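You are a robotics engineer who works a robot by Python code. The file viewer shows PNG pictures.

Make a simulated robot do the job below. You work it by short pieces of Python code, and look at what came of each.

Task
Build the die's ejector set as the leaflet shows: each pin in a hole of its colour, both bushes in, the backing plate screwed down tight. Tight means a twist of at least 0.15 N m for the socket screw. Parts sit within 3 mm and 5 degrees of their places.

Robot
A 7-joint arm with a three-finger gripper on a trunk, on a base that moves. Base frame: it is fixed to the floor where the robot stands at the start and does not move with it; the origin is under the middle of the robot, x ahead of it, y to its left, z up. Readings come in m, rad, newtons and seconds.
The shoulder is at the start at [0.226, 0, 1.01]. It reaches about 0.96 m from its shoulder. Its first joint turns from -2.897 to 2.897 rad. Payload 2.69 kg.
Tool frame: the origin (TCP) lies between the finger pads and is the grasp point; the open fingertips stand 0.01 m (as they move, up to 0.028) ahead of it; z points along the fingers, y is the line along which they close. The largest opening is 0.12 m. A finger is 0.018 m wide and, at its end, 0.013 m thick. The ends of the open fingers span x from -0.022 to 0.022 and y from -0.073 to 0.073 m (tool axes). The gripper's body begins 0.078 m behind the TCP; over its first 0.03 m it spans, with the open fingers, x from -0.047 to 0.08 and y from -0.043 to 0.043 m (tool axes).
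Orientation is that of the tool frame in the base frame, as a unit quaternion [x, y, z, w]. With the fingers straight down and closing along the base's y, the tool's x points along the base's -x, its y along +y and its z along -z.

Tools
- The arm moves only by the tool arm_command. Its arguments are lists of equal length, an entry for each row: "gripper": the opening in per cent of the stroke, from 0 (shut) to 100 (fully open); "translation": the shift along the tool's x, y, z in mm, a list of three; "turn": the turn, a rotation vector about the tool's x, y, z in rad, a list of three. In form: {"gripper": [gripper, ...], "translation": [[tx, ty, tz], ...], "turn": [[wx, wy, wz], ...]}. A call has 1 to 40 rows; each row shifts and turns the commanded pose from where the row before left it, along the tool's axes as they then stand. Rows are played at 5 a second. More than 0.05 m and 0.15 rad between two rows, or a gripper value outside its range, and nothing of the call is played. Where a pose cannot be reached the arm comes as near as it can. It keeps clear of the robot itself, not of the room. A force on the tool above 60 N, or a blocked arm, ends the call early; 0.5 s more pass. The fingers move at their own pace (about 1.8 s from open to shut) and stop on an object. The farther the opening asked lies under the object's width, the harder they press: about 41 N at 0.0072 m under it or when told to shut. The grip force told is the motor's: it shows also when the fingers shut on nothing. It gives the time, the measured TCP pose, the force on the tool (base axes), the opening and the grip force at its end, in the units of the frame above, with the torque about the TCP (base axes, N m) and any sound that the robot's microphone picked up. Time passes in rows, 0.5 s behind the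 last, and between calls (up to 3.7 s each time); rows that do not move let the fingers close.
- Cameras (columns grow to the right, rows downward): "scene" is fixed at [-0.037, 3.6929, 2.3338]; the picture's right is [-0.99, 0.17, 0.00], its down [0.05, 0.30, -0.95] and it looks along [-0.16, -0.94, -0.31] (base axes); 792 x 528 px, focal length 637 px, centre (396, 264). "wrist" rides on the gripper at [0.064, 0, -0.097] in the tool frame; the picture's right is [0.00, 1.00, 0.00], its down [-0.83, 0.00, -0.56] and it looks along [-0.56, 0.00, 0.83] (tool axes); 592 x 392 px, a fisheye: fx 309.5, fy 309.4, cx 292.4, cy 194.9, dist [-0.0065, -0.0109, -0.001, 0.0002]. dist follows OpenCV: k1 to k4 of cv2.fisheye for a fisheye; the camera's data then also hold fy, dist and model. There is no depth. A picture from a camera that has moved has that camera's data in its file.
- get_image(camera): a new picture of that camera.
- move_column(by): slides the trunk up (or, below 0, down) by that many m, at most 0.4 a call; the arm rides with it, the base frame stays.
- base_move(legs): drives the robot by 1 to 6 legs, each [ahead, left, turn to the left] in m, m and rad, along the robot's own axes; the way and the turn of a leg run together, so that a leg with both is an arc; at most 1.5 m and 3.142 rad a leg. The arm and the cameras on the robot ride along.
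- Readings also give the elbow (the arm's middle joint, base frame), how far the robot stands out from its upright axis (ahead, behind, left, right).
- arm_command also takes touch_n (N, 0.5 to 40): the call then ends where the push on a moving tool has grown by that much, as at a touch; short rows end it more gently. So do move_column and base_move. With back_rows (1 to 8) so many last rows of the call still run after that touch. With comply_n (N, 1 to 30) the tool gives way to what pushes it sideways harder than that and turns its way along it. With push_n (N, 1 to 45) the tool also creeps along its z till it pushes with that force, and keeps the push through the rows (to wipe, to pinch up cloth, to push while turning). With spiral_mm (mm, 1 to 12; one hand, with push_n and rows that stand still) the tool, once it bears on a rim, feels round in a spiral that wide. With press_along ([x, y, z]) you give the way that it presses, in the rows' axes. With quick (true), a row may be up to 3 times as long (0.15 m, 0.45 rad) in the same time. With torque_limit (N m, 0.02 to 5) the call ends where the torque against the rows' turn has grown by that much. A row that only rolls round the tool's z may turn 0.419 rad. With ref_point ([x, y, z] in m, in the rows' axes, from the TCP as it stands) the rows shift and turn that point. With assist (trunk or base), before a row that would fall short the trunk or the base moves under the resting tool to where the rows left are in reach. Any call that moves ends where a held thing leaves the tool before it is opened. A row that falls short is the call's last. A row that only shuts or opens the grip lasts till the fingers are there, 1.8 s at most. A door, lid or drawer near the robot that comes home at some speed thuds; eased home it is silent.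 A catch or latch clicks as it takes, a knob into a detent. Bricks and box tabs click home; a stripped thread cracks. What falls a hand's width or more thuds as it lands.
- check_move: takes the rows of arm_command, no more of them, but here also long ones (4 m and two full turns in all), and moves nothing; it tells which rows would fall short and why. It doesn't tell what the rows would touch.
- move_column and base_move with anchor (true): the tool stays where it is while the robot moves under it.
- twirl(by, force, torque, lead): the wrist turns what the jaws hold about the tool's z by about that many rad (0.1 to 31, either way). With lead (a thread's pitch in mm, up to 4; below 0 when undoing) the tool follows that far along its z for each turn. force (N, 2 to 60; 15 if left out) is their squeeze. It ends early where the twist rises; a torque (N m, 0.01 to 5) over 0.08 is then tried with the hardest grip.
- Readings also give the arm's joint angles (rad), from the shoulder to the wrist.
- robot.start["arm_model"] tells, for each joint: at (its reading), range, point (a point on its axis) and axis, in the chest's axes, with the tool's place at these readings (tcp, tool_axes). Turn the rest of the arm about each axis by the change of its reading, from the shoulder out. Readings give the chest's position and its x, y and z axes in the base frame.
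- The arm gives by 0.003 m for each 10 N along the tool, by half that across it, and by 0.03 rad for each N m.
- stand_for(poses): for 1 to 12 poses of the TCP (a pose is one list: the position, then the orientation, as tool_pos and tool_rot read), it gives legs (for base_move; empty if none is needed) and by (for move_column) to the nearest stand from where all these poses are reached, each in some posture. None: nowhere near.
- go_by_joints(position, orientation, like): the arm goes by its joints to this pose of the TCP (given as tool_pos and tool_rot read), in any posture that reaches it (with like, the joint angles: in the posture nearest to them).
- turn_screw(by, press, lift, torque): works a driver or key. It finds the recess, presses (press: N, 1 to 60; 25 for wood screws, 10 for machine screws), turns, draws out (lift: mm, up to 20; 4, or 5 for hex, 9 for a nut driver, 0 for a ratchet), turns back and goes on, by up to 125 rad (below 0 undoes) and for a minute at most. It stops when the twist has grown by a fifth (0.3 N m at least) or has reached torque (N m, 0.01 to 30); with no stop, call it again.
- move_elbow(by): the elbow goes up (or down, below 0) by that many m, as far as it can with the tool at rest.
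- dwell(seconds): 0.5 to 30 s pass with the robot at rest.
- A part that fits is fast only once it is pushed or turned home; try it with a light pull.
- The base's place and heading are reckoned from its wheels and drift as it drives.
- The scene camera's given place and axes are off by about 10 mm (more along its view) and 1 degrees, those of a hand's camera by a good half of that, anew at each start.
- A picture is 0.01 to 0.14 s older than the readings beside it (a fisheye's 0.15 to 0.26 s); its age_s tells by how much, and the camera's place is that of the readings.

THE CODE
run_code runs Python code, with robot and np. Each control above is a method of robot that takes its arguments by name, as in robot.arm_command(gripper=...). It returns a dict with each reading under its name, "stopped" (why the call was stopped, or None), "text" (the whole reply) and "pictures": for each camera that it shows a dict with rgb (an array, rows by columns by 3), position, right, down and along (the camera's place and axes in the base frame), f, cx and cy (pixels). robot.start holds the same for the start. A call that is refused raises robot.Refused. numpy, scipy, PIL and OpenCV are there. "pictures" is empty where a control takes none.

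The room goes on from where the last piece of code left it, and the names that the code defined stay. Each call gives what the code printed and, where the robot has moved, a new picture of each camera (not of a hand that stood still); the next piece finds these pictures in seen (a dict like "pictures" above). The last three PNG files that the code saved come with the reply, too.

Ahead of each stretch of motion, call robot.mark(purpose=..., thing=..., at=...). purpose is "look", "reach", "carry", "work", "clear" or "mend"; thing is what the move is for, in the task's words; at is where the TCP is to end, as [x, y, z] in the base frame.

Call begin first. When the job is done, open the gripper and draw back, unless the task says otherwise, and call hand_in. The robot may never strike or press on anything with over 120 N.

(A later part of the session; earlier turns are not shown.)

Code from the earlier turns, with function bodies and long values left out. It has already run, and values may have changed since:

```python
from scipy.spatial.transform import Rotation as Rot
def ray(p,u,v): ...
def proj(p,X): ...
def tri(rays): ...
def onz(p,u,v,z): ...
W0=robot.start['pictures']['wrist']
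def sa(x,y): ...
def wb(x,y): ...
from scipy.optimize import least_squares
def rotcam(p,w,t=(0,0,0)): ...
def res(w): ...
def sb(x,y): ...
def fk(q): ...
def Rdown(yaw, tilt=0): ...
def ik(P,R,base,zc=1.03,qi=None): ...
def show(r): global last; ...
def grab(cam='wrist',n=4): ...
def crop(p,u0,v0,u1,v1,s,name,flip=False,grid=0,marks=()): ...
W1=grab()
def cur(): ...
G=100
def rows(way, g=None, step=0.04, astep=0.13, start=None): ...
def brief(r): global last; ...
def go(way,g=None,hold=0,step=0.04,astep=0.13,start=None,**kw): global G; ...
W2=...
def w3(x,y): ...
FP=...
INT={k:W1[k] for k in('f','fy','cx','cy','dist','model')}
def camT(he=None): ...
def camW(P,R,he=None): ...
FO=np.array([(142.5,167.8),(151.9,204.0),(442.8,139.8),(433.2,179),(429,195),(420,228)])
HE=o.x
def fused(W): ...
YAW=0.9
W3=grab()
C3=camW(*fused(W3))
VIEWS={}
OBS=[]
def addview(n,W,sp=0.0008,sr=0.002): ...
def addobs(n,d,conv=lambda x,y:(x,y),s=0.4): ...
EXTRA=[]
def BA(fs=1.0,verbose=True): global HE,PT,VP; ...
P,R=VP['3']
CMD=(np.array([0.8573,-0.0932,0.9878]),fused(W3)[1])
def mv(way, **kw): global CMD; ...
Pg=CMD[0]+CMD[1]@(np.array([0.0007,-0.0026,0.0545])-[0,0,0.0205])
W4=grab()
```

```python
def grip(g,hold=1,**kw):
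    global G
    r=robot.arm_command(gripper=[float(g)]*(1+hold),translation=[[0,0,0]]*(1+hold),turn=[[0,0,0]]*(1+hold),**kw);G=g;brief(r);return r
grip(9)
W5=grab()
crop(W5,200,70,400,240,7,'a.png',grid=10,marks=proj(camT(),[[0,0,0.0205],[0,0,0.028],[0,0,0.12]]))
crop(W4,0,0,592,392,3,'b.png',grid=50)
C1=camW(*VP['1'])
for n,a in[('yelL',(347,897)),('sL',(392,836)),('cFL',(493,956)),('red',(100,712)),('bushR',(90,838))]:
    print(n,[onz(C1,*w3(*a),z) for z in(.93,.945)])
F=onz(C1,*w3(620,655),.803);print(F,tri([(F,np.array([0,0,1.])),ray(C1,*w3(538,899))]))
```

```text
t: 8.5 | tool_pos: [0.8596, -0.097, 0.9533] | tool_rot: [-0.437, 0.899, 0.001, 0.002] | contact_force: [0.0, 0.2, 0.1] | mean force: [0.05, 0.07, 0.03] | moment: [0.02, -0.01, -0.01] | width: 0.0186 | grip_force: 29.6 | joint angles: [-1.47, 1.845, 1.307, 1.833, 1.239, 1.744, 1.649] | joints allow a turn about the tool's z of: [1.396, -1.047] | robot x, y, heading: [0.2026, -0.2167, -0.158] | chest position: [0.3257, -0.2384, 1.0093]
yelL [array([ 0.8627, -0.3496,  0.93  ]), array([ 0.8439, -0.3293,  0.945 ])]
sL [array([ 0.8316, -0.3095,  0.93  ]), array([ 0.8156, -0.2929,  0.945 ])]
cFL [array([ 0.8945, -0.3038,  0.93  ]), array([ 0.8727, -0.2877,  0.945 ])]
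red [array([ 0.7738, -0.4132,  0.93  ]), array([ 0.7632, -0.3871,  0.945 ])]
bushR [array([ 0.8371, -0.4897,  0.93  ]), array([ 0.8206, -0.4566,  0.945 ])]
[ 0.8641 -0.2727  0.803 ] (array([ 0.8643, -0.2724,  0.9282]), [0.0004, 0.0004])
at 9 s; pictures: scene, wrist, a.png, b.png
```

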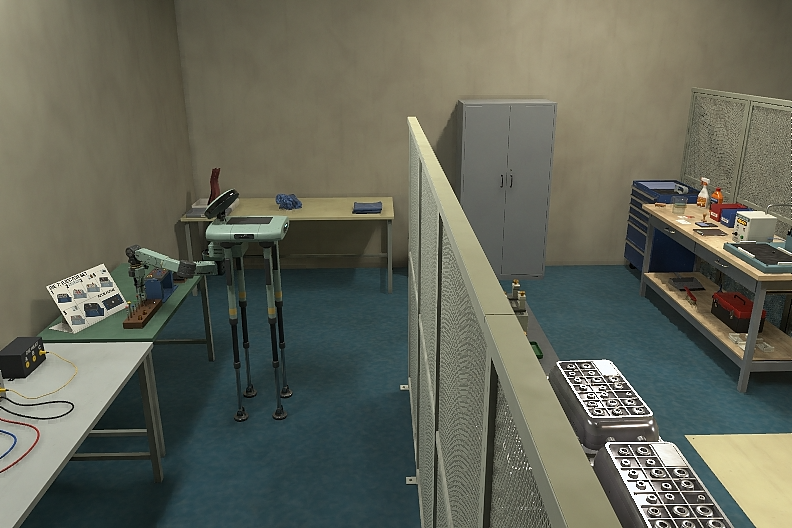

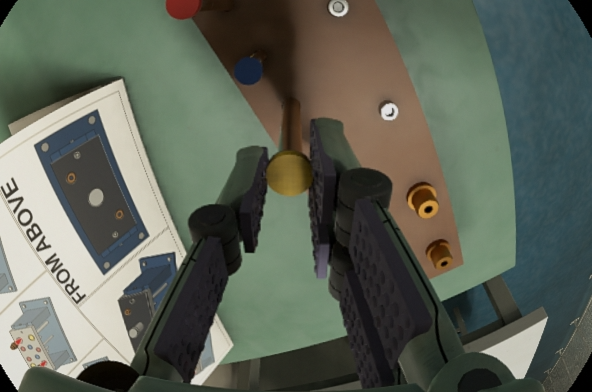

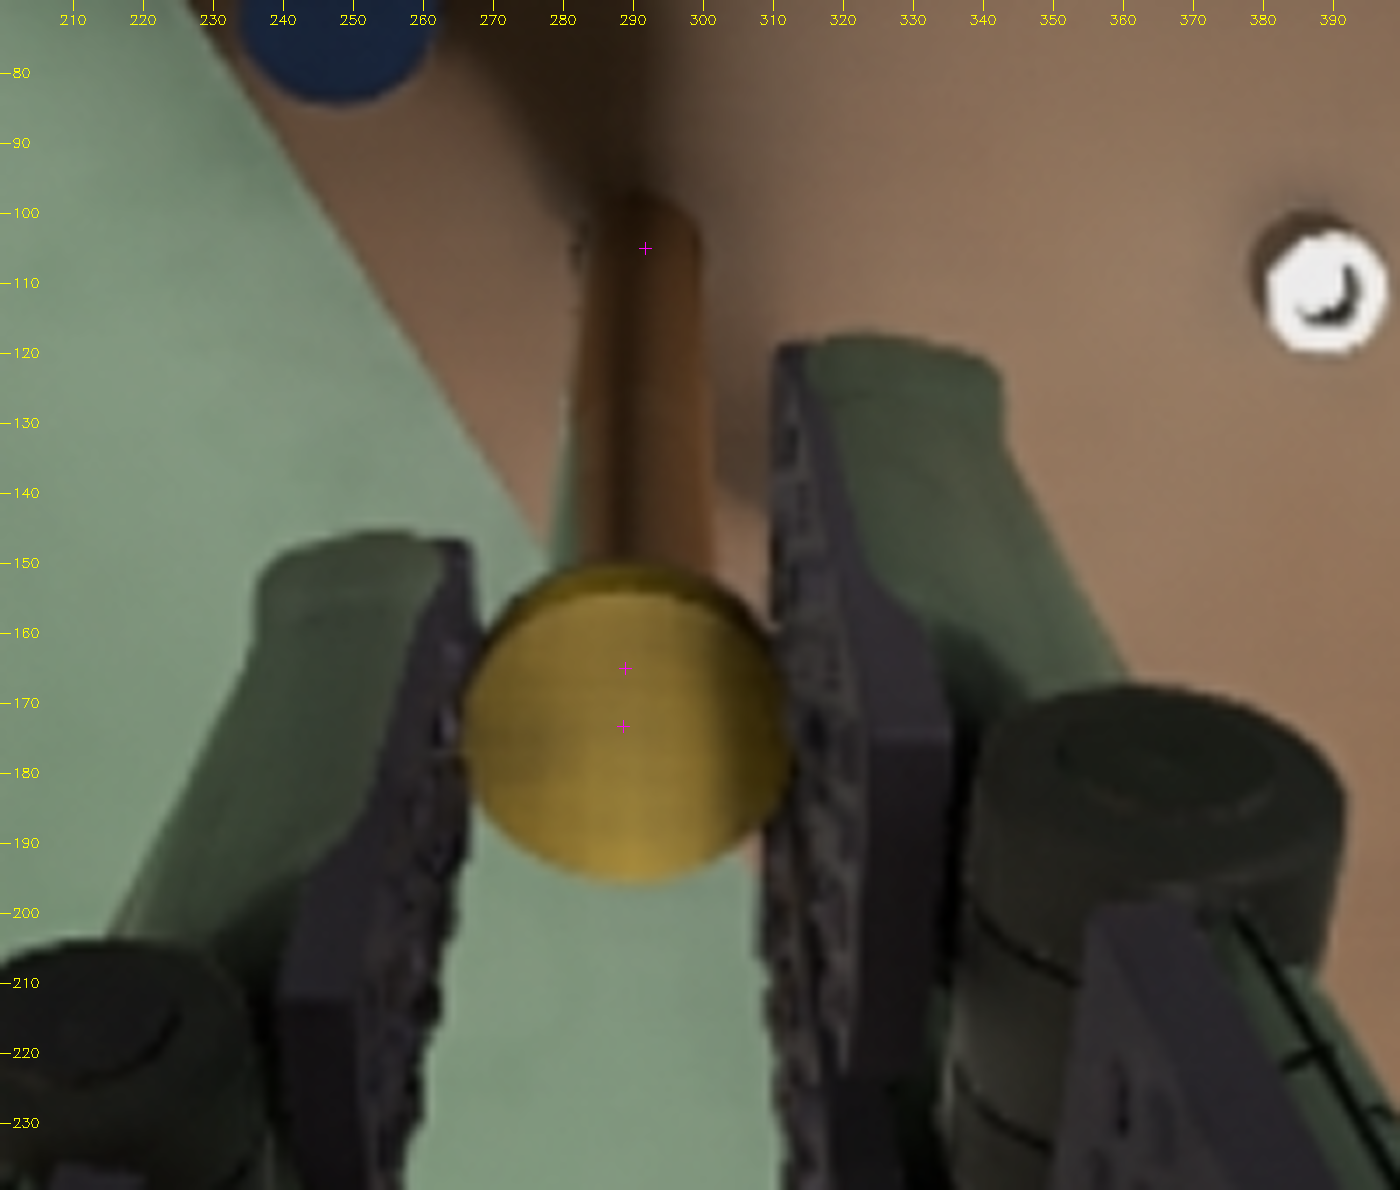

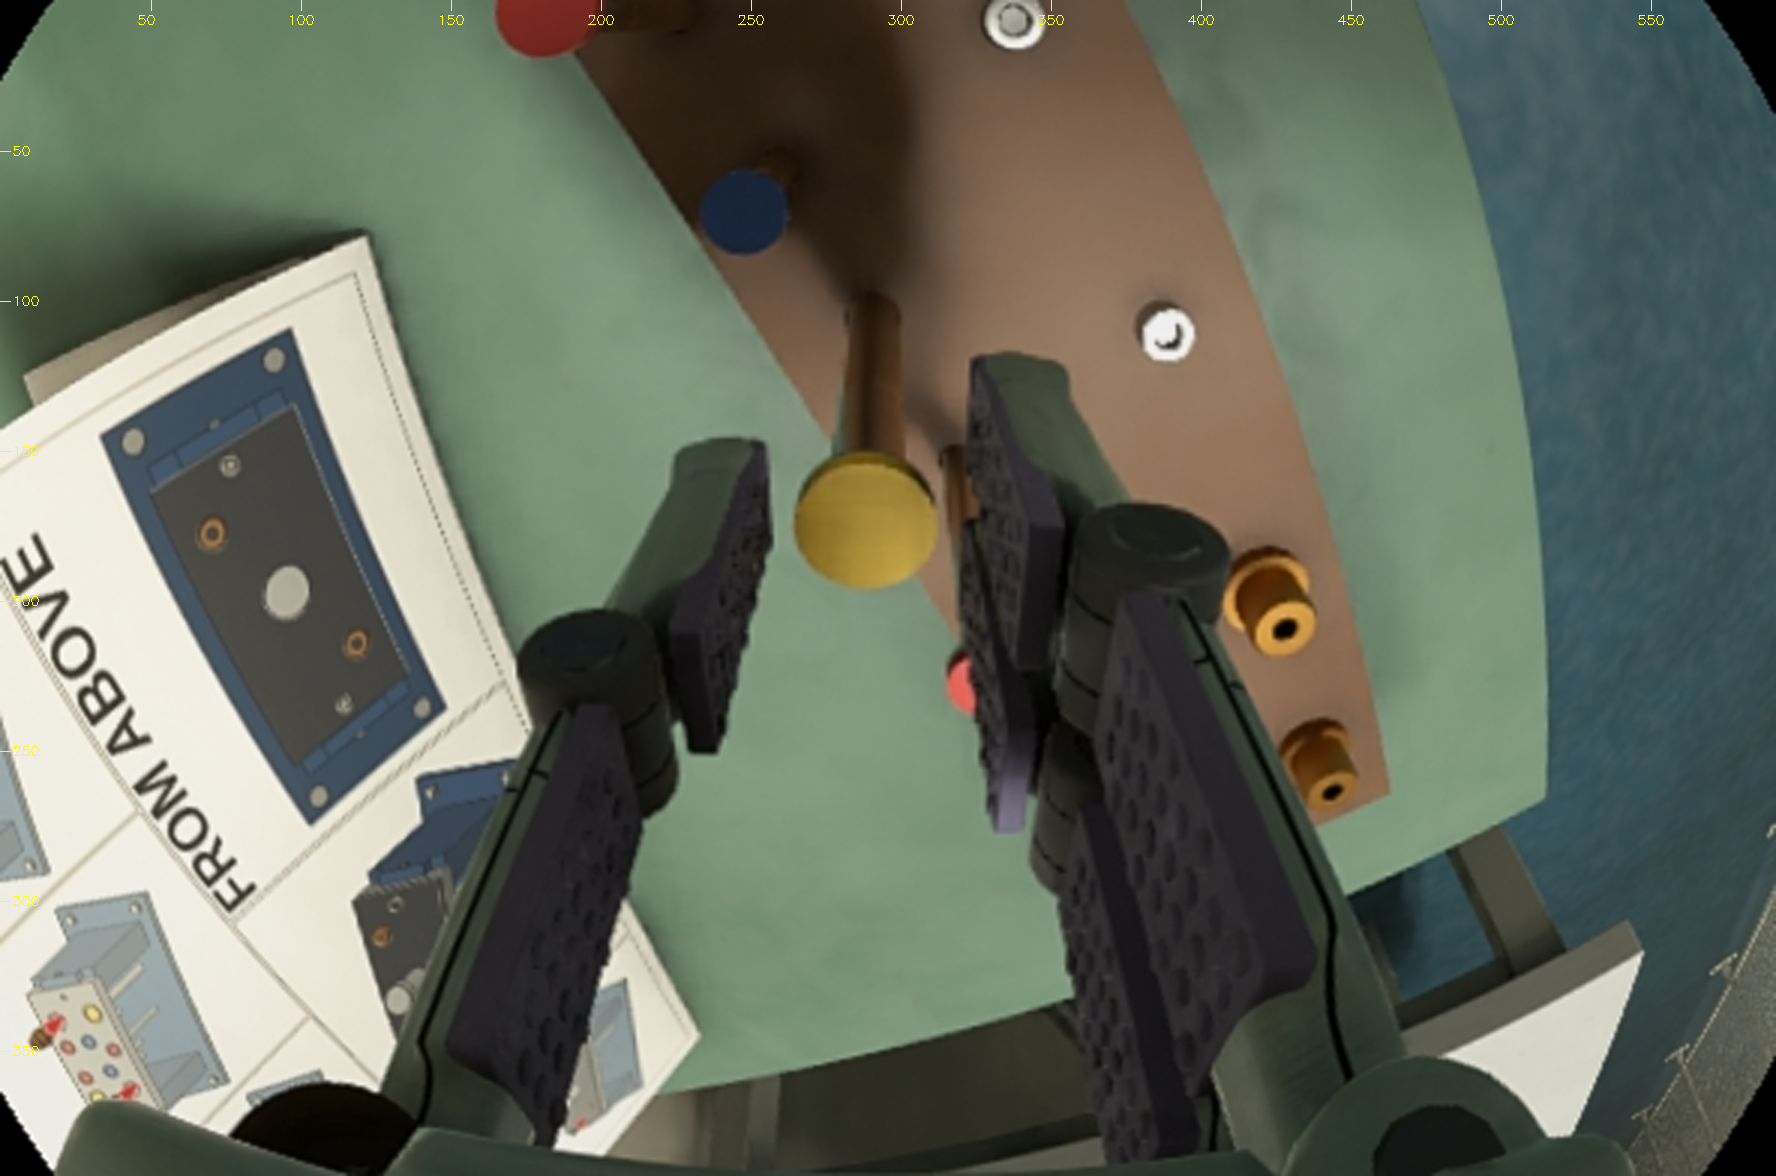

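```python
addview('4',W4)
addobs('4',dict(A=(274,360),B=(422,707),C=(318,796),D=(133,441),knob=(287,592),r1=(356,643),r2=(211,533),s1=(230,465),s2=(344,704),screwR=(1015,20),screwL=(1168,335),blueR=(743,213),yelR=(865,526),bushL=(1332,792),bushR=(1285,628),rackc=(1391,793),tab=(1546,797)),w3)
YD=-0.15
way=[(Pg+[0,0,.045],None,None,.015),(Pg+[0,0,.13],None),([0.857,-0.12,1.115],Rdown(0.78)),([0.844,-0.329,1.122],Rdown(YD))]
c=robot.check_move(**rows(way,start=CMD))['text'];print(c)
if 'fall short' not in c:
    robot.mark(purpose='carry',thing='yellow pin',at=[0.844,-0.329,0.975])
    mv(way)
    W6=grab()
    crop(W6,0,0,400,200,4,'a.png',grid=20,marks=proj(camT(),[[0,0,0.0205],[0,0,0.15],[0,0,0.12]]))
```

```text
every row is in reach
t: 12.2 | tool_pos: [0.8445, -0.3303, 1.1217] | tool_rot: [0.071, 0.997, 0.0, 0.0] | contact_force: [-0.3, 0.1, -0.9] | moment: [-0.04, -0.02, 0.0] | width: 0.0186 | grip_force: 29.2 | joint angles: [-0.92, 2.044, 1.058, 1.609, 1.025, 2.004, 2.189] | joints allow a turn about the tool's z of: [0.698, -5.236] | robot x, y, heading: [0.2026, -0.2167, -0.158] | chest position: [0.3262, -0.2385, 1.0108]
err mm [ 0.5 -1.3 -0.3] mrad [0.  0.  7.8]
at 12 s; pictures: scene, wrist, a.png
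```

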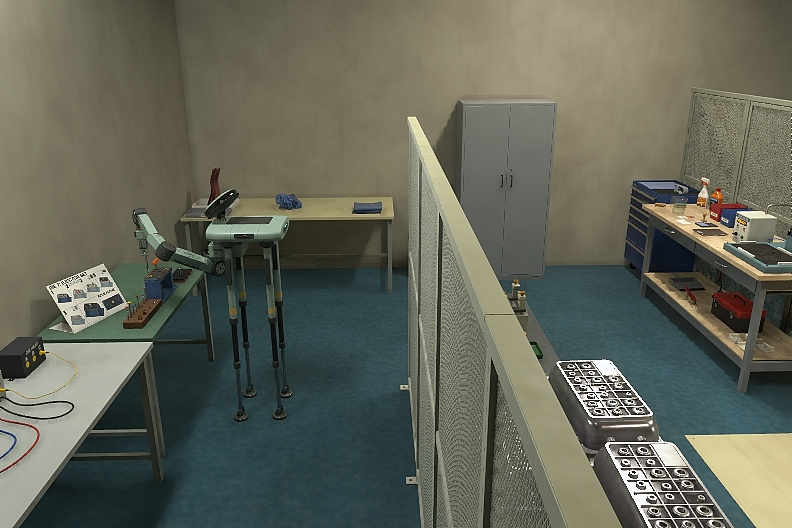

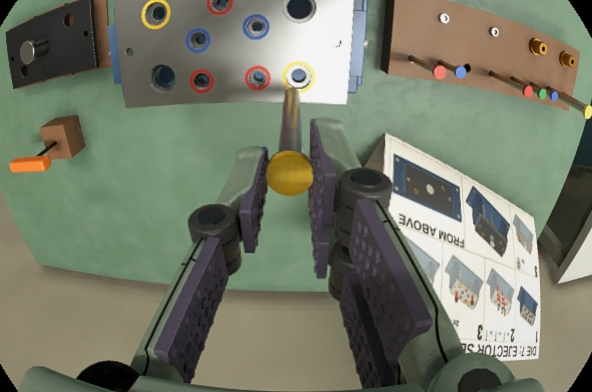

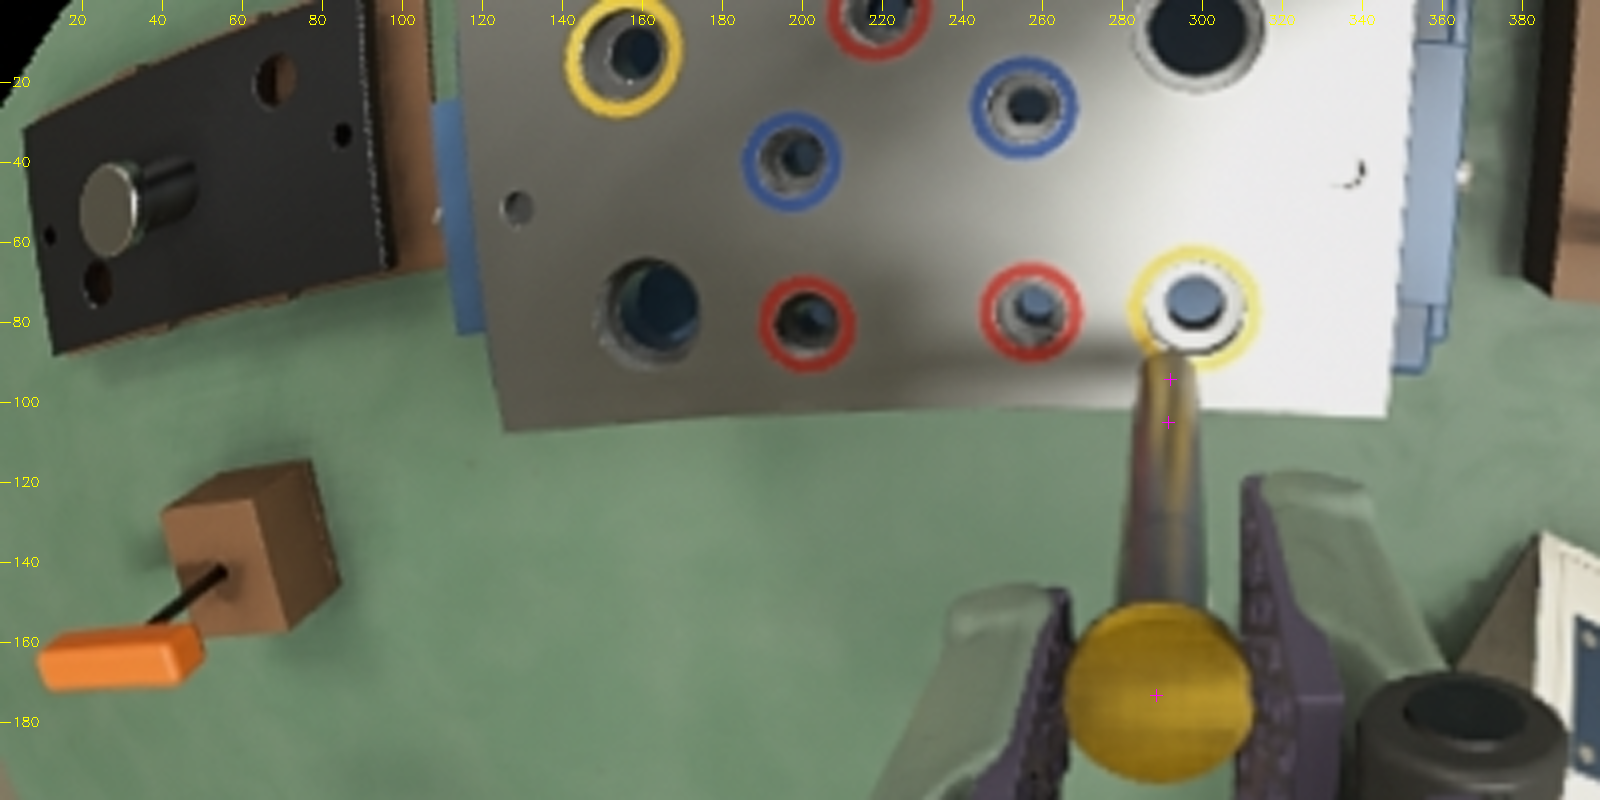

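```python
crop(W6,372,0,592,260,6,'a.png',grid=20)
crop(W1,0,200,200,330,8,'b.png',grid=20)
crop(W6,260,30,360,120,14,'c.png',grid=10)
```

```text
at 12 s; pictures: a.png, b.png, c.png
```

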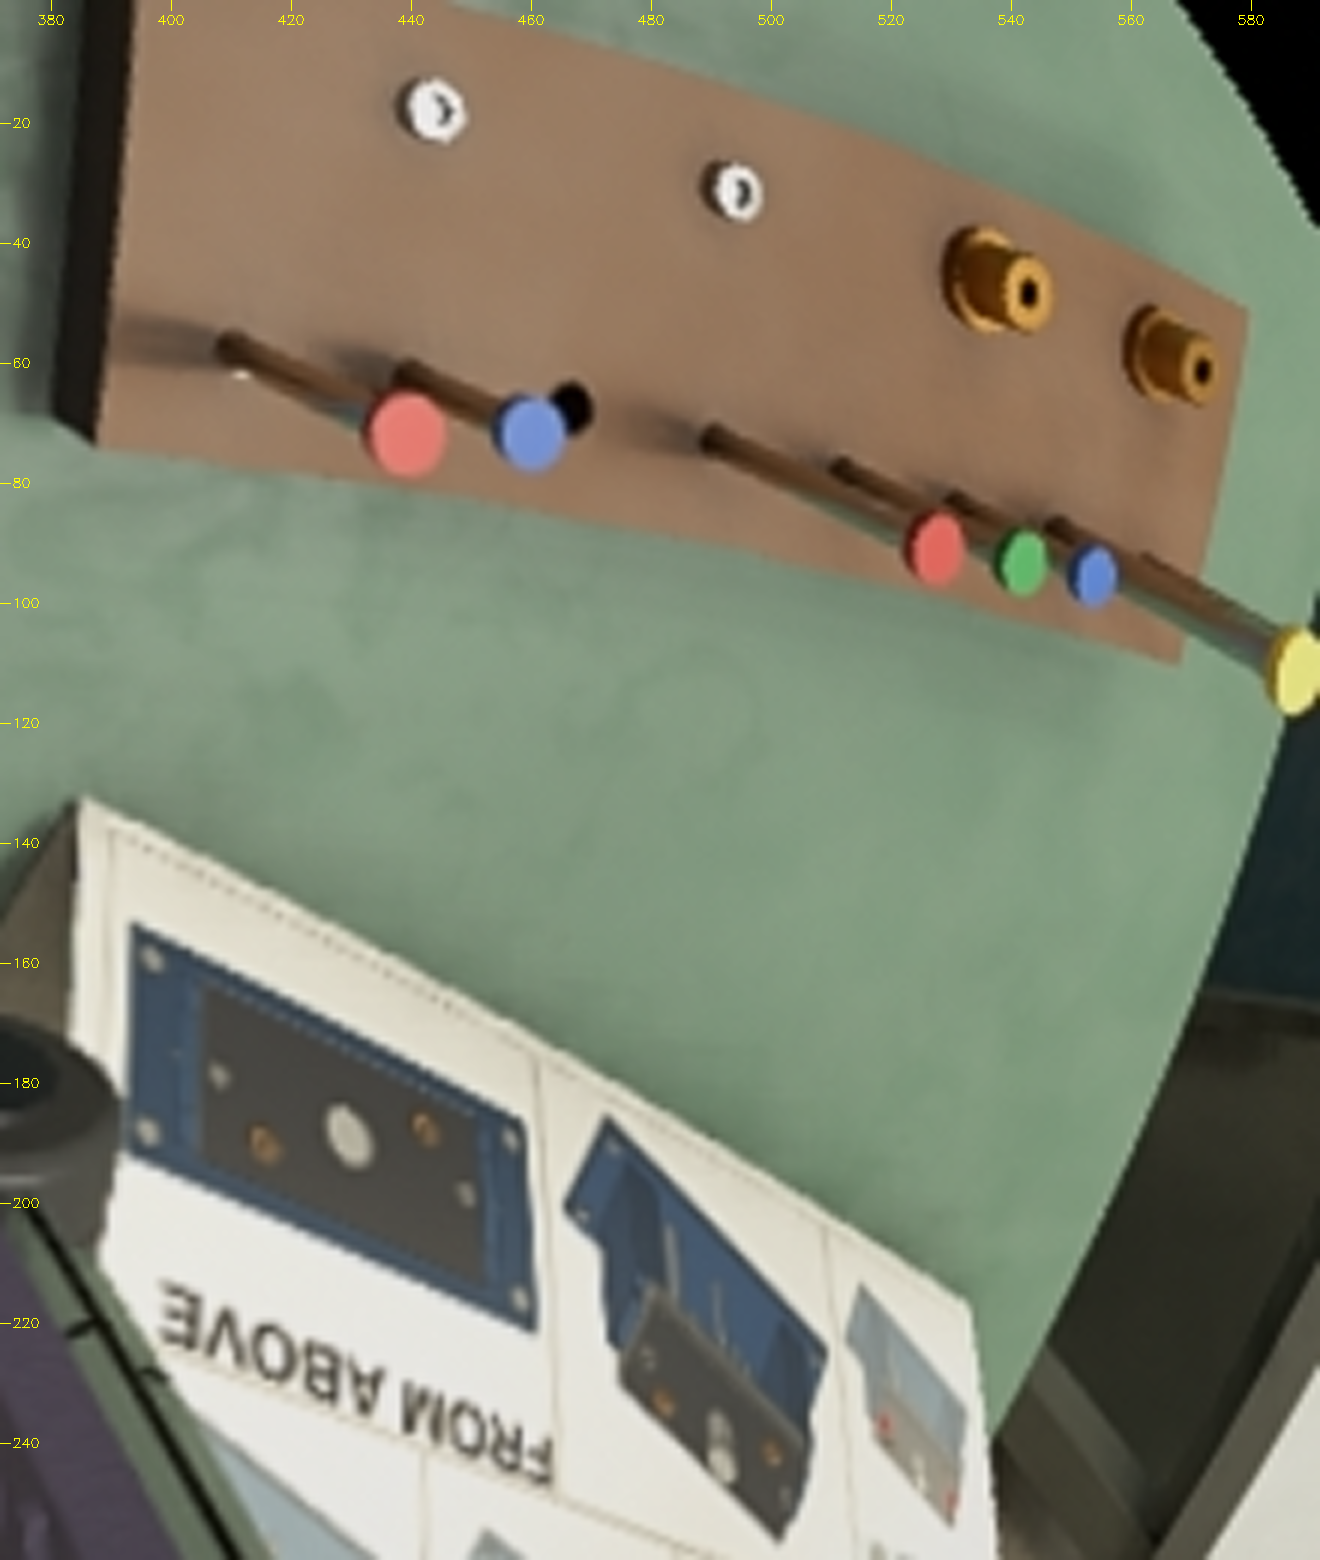

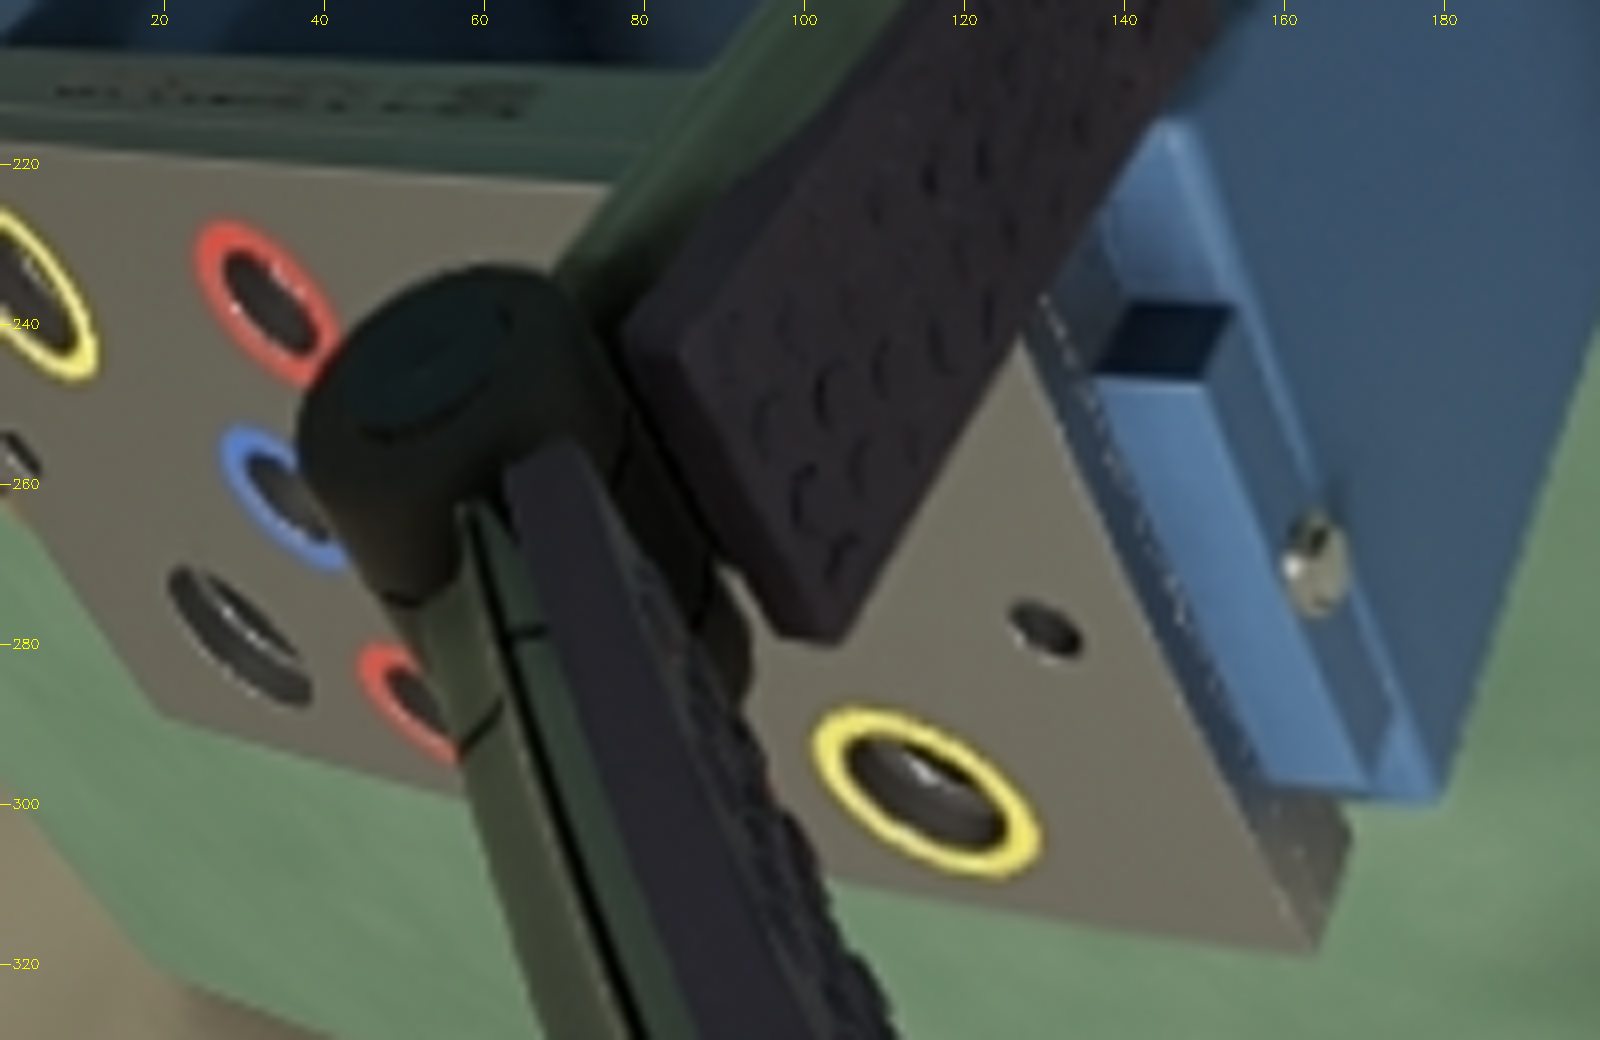

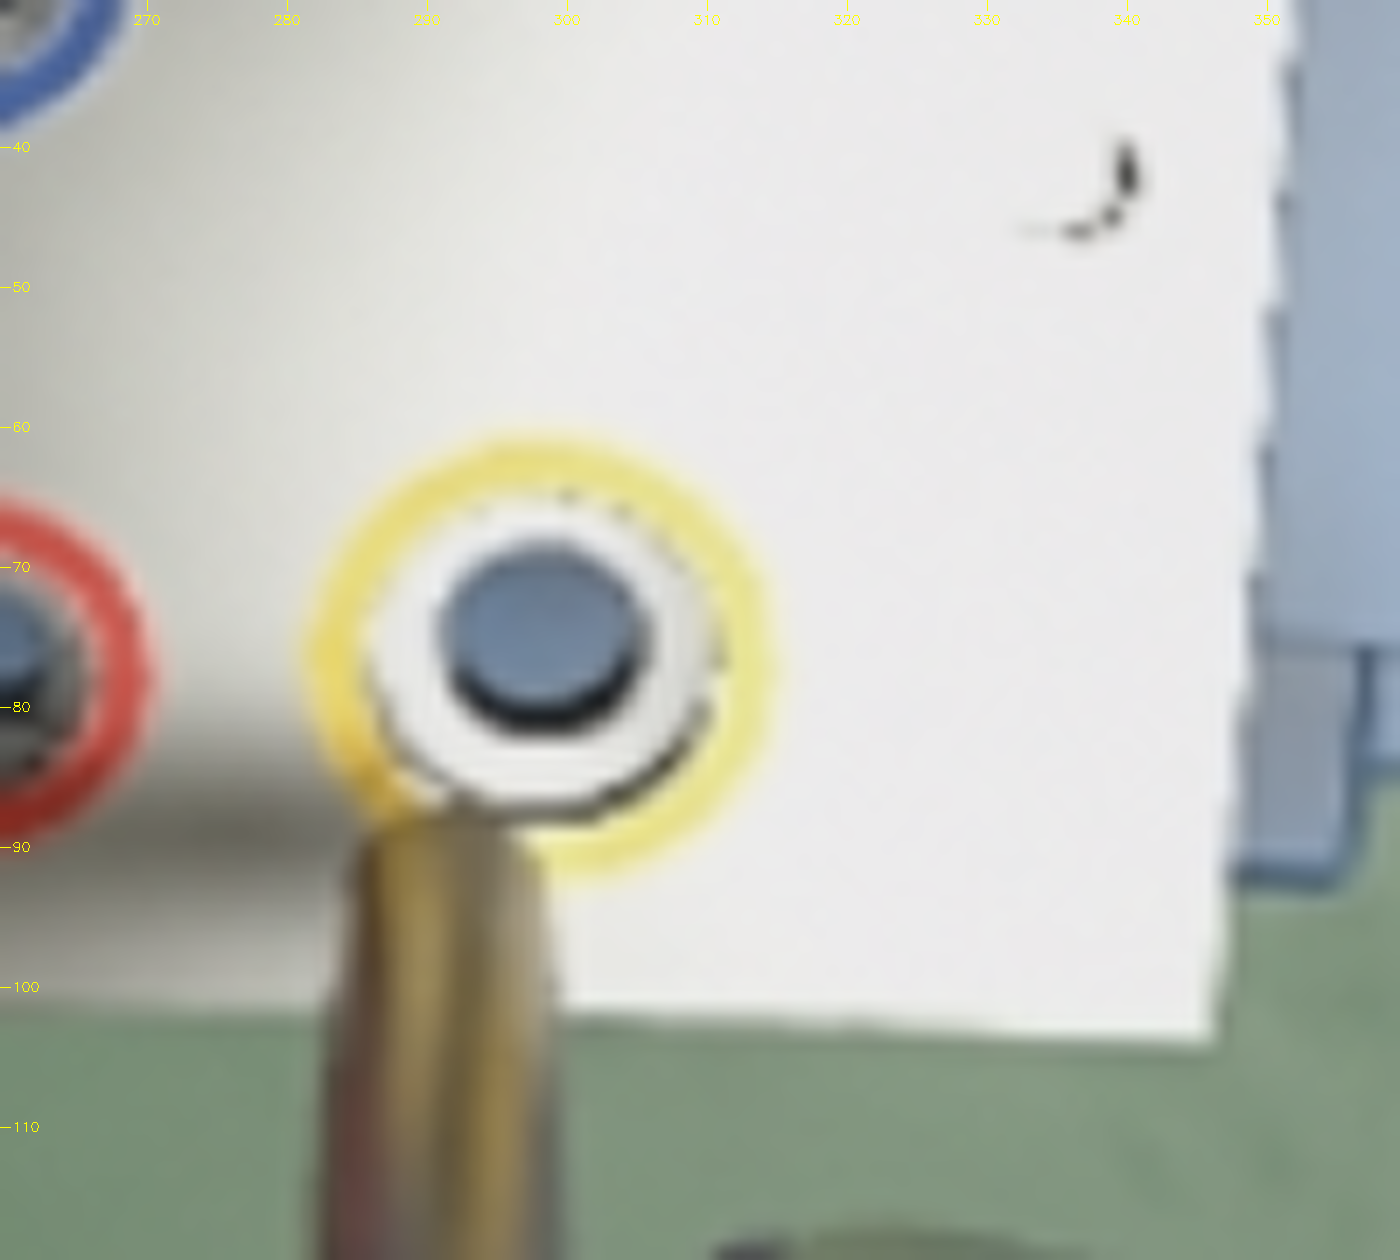

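```python
def cv_(u0,v0,s): return lambda x,y:(u0+(x+.5)/s-.5,v0+(y+.5)/s-.5)
addview('6',W6)
addobs('6',dict(screwR=(437,111),screwL=(738,192),bushR=(1028,293),bushL=(1201,371),rackc=(1249,310),redR=(408,434),blueR=(533,434),redM=(939,549),green=(1024,563),blueL=(1096,576),yelL=(1301,673,1),A=(151,957),B=(511,1138),C=(519,1299),D=(148,1131),knob=(349,1136),r1=(426,1129),r2=(264,1144),s1=(218,1075),s2=(466,1193)),cv_(372,0,6))
addobs('6',dict(Y1=(1194,309),Y2=(624,56),R1=(1031,312),R2=(807,324),R3=(879,10,1),B1=(1024,107),B2=(792,162),U1=(1199,30,1),U2=(647,315),T1=(1346,169,1),T2=(517,207),cFL=(1386,417),cFR=(504,433)),cv_(0,0,4))
addobs('1',dict(Y1=(926,792),R3=(271,304),B2=(291,498,.7),U2=(240,638),T1=(1046,629),T2=(17,455,.7),cFL=(1317,953),cFR=(160,714)),cv_(0,200,8))
DIE=['Y1','R3','B2','U2','T1','T2','cFL','cFR']
EXTRA[:]=[lambda X,he:(lambda z:(z-z.mean())/0.0003)(np.array([X[k][2] for k in DIE]))]
BA(30);BA(1.0)
for k,v in PT.items(): print(k,v)
ZD=np.mean([PT[k][2] for k in DIE]);print(ZD)
C6=camW(*VP['6'])
H={o[1]:onz(C6,o[2],o[3],ZD) for o in OBS if o[0]=='6' and o[1] in('Y1','Y2','R1','R2','R3','B1','B2','U1','U2','T1','T2','cFL','cFR')}
cen=(H['T1']+H['T2'])/2;e=H['cFL']-H['cFR'];ang=np.arctan2(-e[0],e[1]);print(cen,ang)
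for k,v in H.items(): print(k,v,Rot.from_euler('z',-ang).apply(v-cen)*1000)
P,R=VP['6'];print(R.T@(H['Y1']-P),P-CMD[0],Rot.from_matrix(R@CMD[1].T).as_rotvec())
```

```text
HE [ 0.27  1.38 -7.34  5.63  5.08  7.9 ] sd [0.91 1.04 2.28 2.13 2.21 3.42]
0 [ 1.6  1.2  1.5  1.8 -1.2 -0.2] rms 0.40 worst bushL 1.01
1 [ 0.2 -0.6  0.   0.3  0.4 -4.3] rms 0.25 worst redL 1.15
2 [-0.3 -0.2 -0.9 -0.2  2.7 -0.3] rms 0.24 worst redL 0.68
3 [ 0.1 -0.3  0.6  0.4 -1.5 -0.1] rms 0.14 worst bushL 0.44
4 [-0.3  0.8 -0.7 -0.8 -0.9 -1. ] rms 0.13 worst rackc 0.3
6 [ 0.3  0.3  0.9  1.7 -1.3  7.2] rms 0.15 worst T1 0.56
HE [-0.34  2.34  3.16  6.33  6.11  6.82] sd [0.36 0.42 0.41 2.05 2.16 2.42]
0 [ 1.5  0.4  1.8  1.2 -1.5 -0.3] rms 0.37 worst bushL 1.04
1 [ 0.2 -0.8  0.2  0.1 -0.4 -4.5] rms 0.22 worst redL 0.72
2 [-4.4  0.  -2.6  0.7  8.4 -0.8] rms 0.18 worst redL 0.41
3 [ 0.7 -0.5  0.7  0.5 -1.6 -0.1] rms 0.14 worst bushL 0.47
4 [ 0.3  0.6 -0.5 -0.7 -1.  -1.1] rms 0.12 worst rackc 0.26
6 [ 0.4  0.6  1.1  1.6 -1.7  7.4] rms 0.15 worst A 0.53
screwR [ 0.7926 -0.133   0.8419]
screwL [ 0.8053 -0.0528  0.8416]
bushL [0.8304 0.106  0.8573]
redL [0.8908 0.1126 0.9235]
rackc [0.8126 0.1542 0.8355]
redM [ 0.8671 -0.0532  0.9223]
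tab [0.738  0.2899 0.7958]
blueL [0.8796 0.0299 0.8926]
green [ 0.8731 -0.0122  0.9077]
bushR [0.8186 0.0307 0.8576]
redR [ 0.8468 -0.1795  0.9223]
blueR [ 0.8535 -0.1376  0.8926]
yelR [ 0.8601 -0.0956  0.9331]
A [ 0.9916 -0.1987  0.8348]
B [ 1.0563 -0.0914  0.835 ]
C [ 1.0773 -0.1038  0.8764]
D [ 1.0122 -0.2112  0.8764]
knob [ 1.0345 -0.1512  0.8556]
r1 [ 1.0428 -0.1238  0.8446]
r2 [ 1.0255 -0.1788  0.8674]
s1 [ 1.0125 -0.1875  0.8557]
s2 [ 1.0563 -0.1147  0.856 ]
Y1 [ 0.8368 -0.3225  0.9488]
R3 [ 0.7596 -0.3777  0.9488]
B2 [ 0.7884 -0.4027  0.9488]
U2 [ 0.8144 -0.4451  0.9488]
T1 [ 0.8095 -0.2872  0.9489]
T2 [ 0.78   -0.4713  0.9489]
cFL [ 0.8663 -0.283   0.9487]
cFR [ 0.8331 -0.4925  0.9488]
0.9488262047692809
[ 0.7947 -0.379   0.9488] -0.15778779089154674
Y1 [ 0.8368 -0.3225  0.9488] [32.6574 62.3827  0.    ]
Y2 [ 0.7536 -0.436   0.9488] [-31.6031 -62.6854   0.    ]
R1 [ 0.8322 -0.3575  0.9488] [33.625  27.1794  0.    ]
R2 [ 0.8253 -0.4075  0.9488] [ 34.7465 -23.3333   0.    ]
R3 [ 0.7595 -0.3777  0.9488] [-35.0044  -4.2102   0.    ]
B1 [ 0.787  -0.3513  0.9488] [-11.9257  26.1473   0.    ]
B2 [ 0.7884 -0.4027  0.9488] [ -2.5392 -24.4246   0.    ]
U1 [ 0.776  -0.3133  0.9488] [-28.8186  61.916    0.    ]
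U2 [ 0.8144 -0.4451  0.9488] [ 29.8097 -62.1724   0.    ]
T1 [ 0.8095 -0.2868  0.9488] [ 0.0791 93.4225  0.    ]
T2 [ 0.7799 -0.4713  0.9488] [ -0.0791 -93.4225   0.    ]
cFL [ 0.8664 -0.2831  0.9488] [ 55.7316 106.0123   0.    ]
cFR [ 0.8331 -0.4925  0.9488] [  55.7316 -106.0845    0.    ]
[0.0097 0.0055 0.1737] [ 0.0013 -0.0005  0.0005] [ 0.0016 -0.0018  0.0153]
at 12 s; pictures: none, as the robot has not moved
```

```python
INT0=dict(INT)
for sc in(0.99,1.01,1.0):
    INT.update(f=INT0['f']*sc,fy=INT0['fy']*sc);print(sc);BA(1.0);print(np.linalg.norm(PT['cFL']-PT['cFR']),PT['Y1'])
def tipray(u,v,z):
    o_,d=ray(camT(),u,v);return o_+d*(z-o_[2])/d[2]
print('head',tipray(289.3,175,.0205),'at rack',tipray(291.3,105,.1185),[tipray(291.4,94.2,z) for z in(.14,.15,.16)])
```

```text
0.99
HE [-0.85  2.28  4.55  5.85  3.25  6.71] sd [0.36 0.42 0.4  2.1  2.21 2.42]
0 [ 2.6  0.7  0.2  4.2 -0.6 -1.2] rms 0.43 worst bushL 1.21
1 [ 0.5 -0.9 -0.6  2.   1.6 -6. ] rms 0.29 worst redL 1.05
2 [-3.7  0.2 -1.9  1.3  6.6 -0.9] rms 0.20 worst redL 0.61
3 [ 0.6 -0.4  1.1  1.3 -2.1  0.7] rms 0.16 worst bushL 0.51
4 [ 0.2  0.7 -0.   0.  -1.  -0.3] rms 0.11 worst r2 0.21
6 [ 0.1  0.2  1.1 -1.4 -2.6  4.1] rms 0.13 worst A 0.5
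0.2135304142639733 [ 0.8366 -0.3232  0.949 ]
1.01
HE [0.21 2.49 1.81 7.43 8.38 7.07] sd [0.38 0.43 0.42 2.18 2.34 2.44]
0 [ 0.6  0.   3.5 -1.4 -2.2  0.6] rms 0.36 worst rackc 0.95
1 [-0.1 -0.7  1.  -1.  -2.6 -2.9] rms 0.22 worst rackc 0.48
2 [-5.  -0.1 -3.3  0.2 10.  -0.6] rms 0.17 worst B 0.42
3 [ 0.8 -0.5  0.4 -0.2 -1.  -0.9] rms 0.14 worst bushL 0.44
4 [ 0.3  0.5 -0.8 -1.3 -0.9 -1.8] rms 0.13 worst rackc 0.32
6 [ 0.6  0.9  1.   6.  -1.  10.9] rms 0.20 worst T1 0.87
0.21038319907001632 [ 0.837  -0.3217  0.9488]
1.0
HE [-0.34  2.34  3.16  6.33  6.11  6.82] sd [0.36 0.42 0.41 2.05 2.16 2.42]
0 [ 1.5  0.4  1.8  1.2 -1.5 -0.3] rms 0.37 worst bushL 1.04
1 [ 0.2 -0.8  0.2  0.1 -0.4 -4.5] rms 0.22 worst redL 0.72
2 [-4.4  0.  -2.6  0.7  8.4 -0.8] rms 0.18 worst redL 0.41
3 [ 0.7 -0.5  0.7  0.5 -1.6 -0.1] rms 0.14 worst bushL 0.47
4 [ 0.3  0.6 -0.5 -0.7 -1.  -1.1] rms 0.12 worst rackc 0.26
6 [ 0.4  0.6  1.1  1.6 -1.7  7.4] rms 0.15 worst A 0.53
0.21205157409284667 [ 0.8368 -0.3225  0.9488]
head [-0.0008  0.0002  0.0205] at rack [0.0004 0.0001 0.1185] [array([ 0.0028, -0.    ,  0.14  ]), array([ 0.0001, -0.0001,  0.15  ]), array([-0.0025, -0.0002,  0.16  ])]
at 12 s; pictures: none, as the robot has not moved
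```

```python
from scipy.ndimage import map_coordinates
def chroma(rgb,c):
    a=rgb.astype(float);r,g,b=a[...,0],a[...,1],a[...,2];s=a.sum(-1)+30
    return {'Y':(np.minimum(r,g)-b)/s,'R':(r-np.maximum(g,b))/s,'B':(b-np.maximum(r,g))/s,'G':(g-np.maximum(r,b))/s}[c]
def ringfit(W,C,X,c,r0,win=0.004):
    ch=chroma(W['rgb'],c);X=np.array(X,float)
    # coarse search
    an=np.linspace(0,2*np.pi,48,endpoint=False);E=np.c_[np.cos(an),np.sin(an),0*an]
    g=np.arange(-win,win+1e-9,.0005);D=np.array([(a,b,0) for a in g for b in g])
    uv=proj(C,X+D[:,None]+E[None]*r0);v=map_coordinates(ch,[uv[...,1],uv[...,0]],order=1,cval=0)
    X=X+D[np.clip(v,0,.25).mean(1).argmax()]
    for it in range(3):
        rr=r0+np.linspace(-.003,.003,25)
        uv=proj(C,X+E[:,None]*rr[None,:,None]);v=map_coordinates(ch,[uv[...,1],uv[...,0]],order=1,cval=np.nan)
        ok=np.isfinite(v).all(1);v=np.nan_to_num(v);mx=v.max(1)
        ok&=(mx>.04)&(np.maximum(v[:,0],v[:,-1])<.6*mx)
        if ok.sum()<18: return None
        w=np.clip(v-.6*mx[:,None],0,None);rm=(w*rr).sum(1)/np.maximum(w.sum(1),1e-9)
        o=least_squares(lambda p:E[ok,:2]@p[:2]+p[2]-rm[ok],[0,0,r0],loss='soft_l1',f_scale=.0002,x_scale=1e-3)
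        X[:2]+=o.x[:2]
    return X,o.x[2],ok.sum()
RR={'Y':.0125,'R':.0095,'B':.0095}
for k in('Y1','Y2','R1','R2','R3','B1','B2'):
    f=ringfit(W6,C6,H[k],k[0],RR[k[0]]);print(k,f and (np.round((f[0]-H[k])*1000,2),round(f[1]*1000,2),f[2]))
    if f and f[2]>30: H[k]=f[0]
def pnp(W,XU,sp=0.0012,sr=(0.002,0.002,0.008),s=0.3):
    P,R=fused(W);X=np.array([a for a,b in XU]);U=np.array([b for a,b in XU])
    f=lambda d:np.r_[(proj(camW(P+d[:3],Rot.from_rotvec(d[3:]).as_matrix()@R),X)-U).ravel()/s,d[:3]/sp,d[3:]/np.array(sr)]
    o=least_squares(f,np.zeros(6),x_scale=1e-3,loss='soft_l1',f_scale=2)
    print('pnp',len(XU),np.round(o.x*1000,1),'rms %.2f'%(s*np.sqrt((o.fun[:-6]**2).mean())))
    return P+o.x[:3],Rot.from_rotvec(o.x[3:]).as_matrix()@R
FILLED=set()
def diepose(W,name=None):
    C=camW(*fused(W));XU=[];d={}
    for k in('Y1','Y2','R1','R2','R3','B1','B2'):
        f=ringfit(W,C,H[k],k[0],RR[k[0]])
        if f: XU.append((H[k],proj(C,f[0])));d[k]=(*proj(C,f[0]),.25 if f[2]>36 else .6)
    if name: addview(name,W);addobs(name,d)
    return pnp(W,XU)
Pn=CMD[0]+CMD[1]@np.array([0.0095,0.0056,0.0195])
mv([(Pn,None)],step=0.015)
W7=grab();P,R=diepose(W7,'7');h=R.T@(H['Y1']-P);print(h)
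crop(W7,250,50,340,130,14,'c.png',grid=10,marks=proj(camT(),[h,h+[0,0,.004]]))
```

```text
Y1 (array([0.07, 0.05, 0.  ]), np.float64(12.71), np.int64(43))
Y2 (array([-0.31, -0.44,  0.  ]), np.float64(12.65), np.int64(38))
R1 (array([ 0.07, -0.16,  0.  ]), np.float64(9.67), np.int64(48))
R2 (array([ 0.06, -0.26,  0.  ]), np.float64(9.72), np.int64(48))
R3 (array([-0.  , -0.19,  0.  ]), np.float64(9.68), np.int64(27))
B1 (array([ 0.1 , -0.16,  0.  ]), np.float64(9.72), np.int64(48))
B2 (array([-0.13, -0.23,  0.  ]), np.float64(9.67), np.int64(48))
t: 13.0 | tool_pos: [0.8364, -0.3236, 1.1023] | tool_rot: [0.07, 0.998, 0.0, 0.0] | contact_force: [-0.3, 0.1, -1.6] | moment: [0.0, 0.0, -0.01] | width: 0.0186 | grip_force: 29.2 | joint angles: [-0.969, 2.019, 1.059, 1.689, 1.021, 1.967, 2.173] | joints allow a turn about the tool's z of: [0.698, -5.236] | robot x, y, heading: [0.2026, -0.2167, -0.158] | chest position: [0.3266, -0.2388, 1.0095]
err mm [ 1.  -1.6 -0.2] mrad [0.  0.  9.9]
pnp 7 [ 1.5 -3.1  3.9 -1.3 -0.4 -4.1] rms 0.08
[0.0022 0.0034 0.1568]
at 13 s; pictures: scene, wrist, c.png
```

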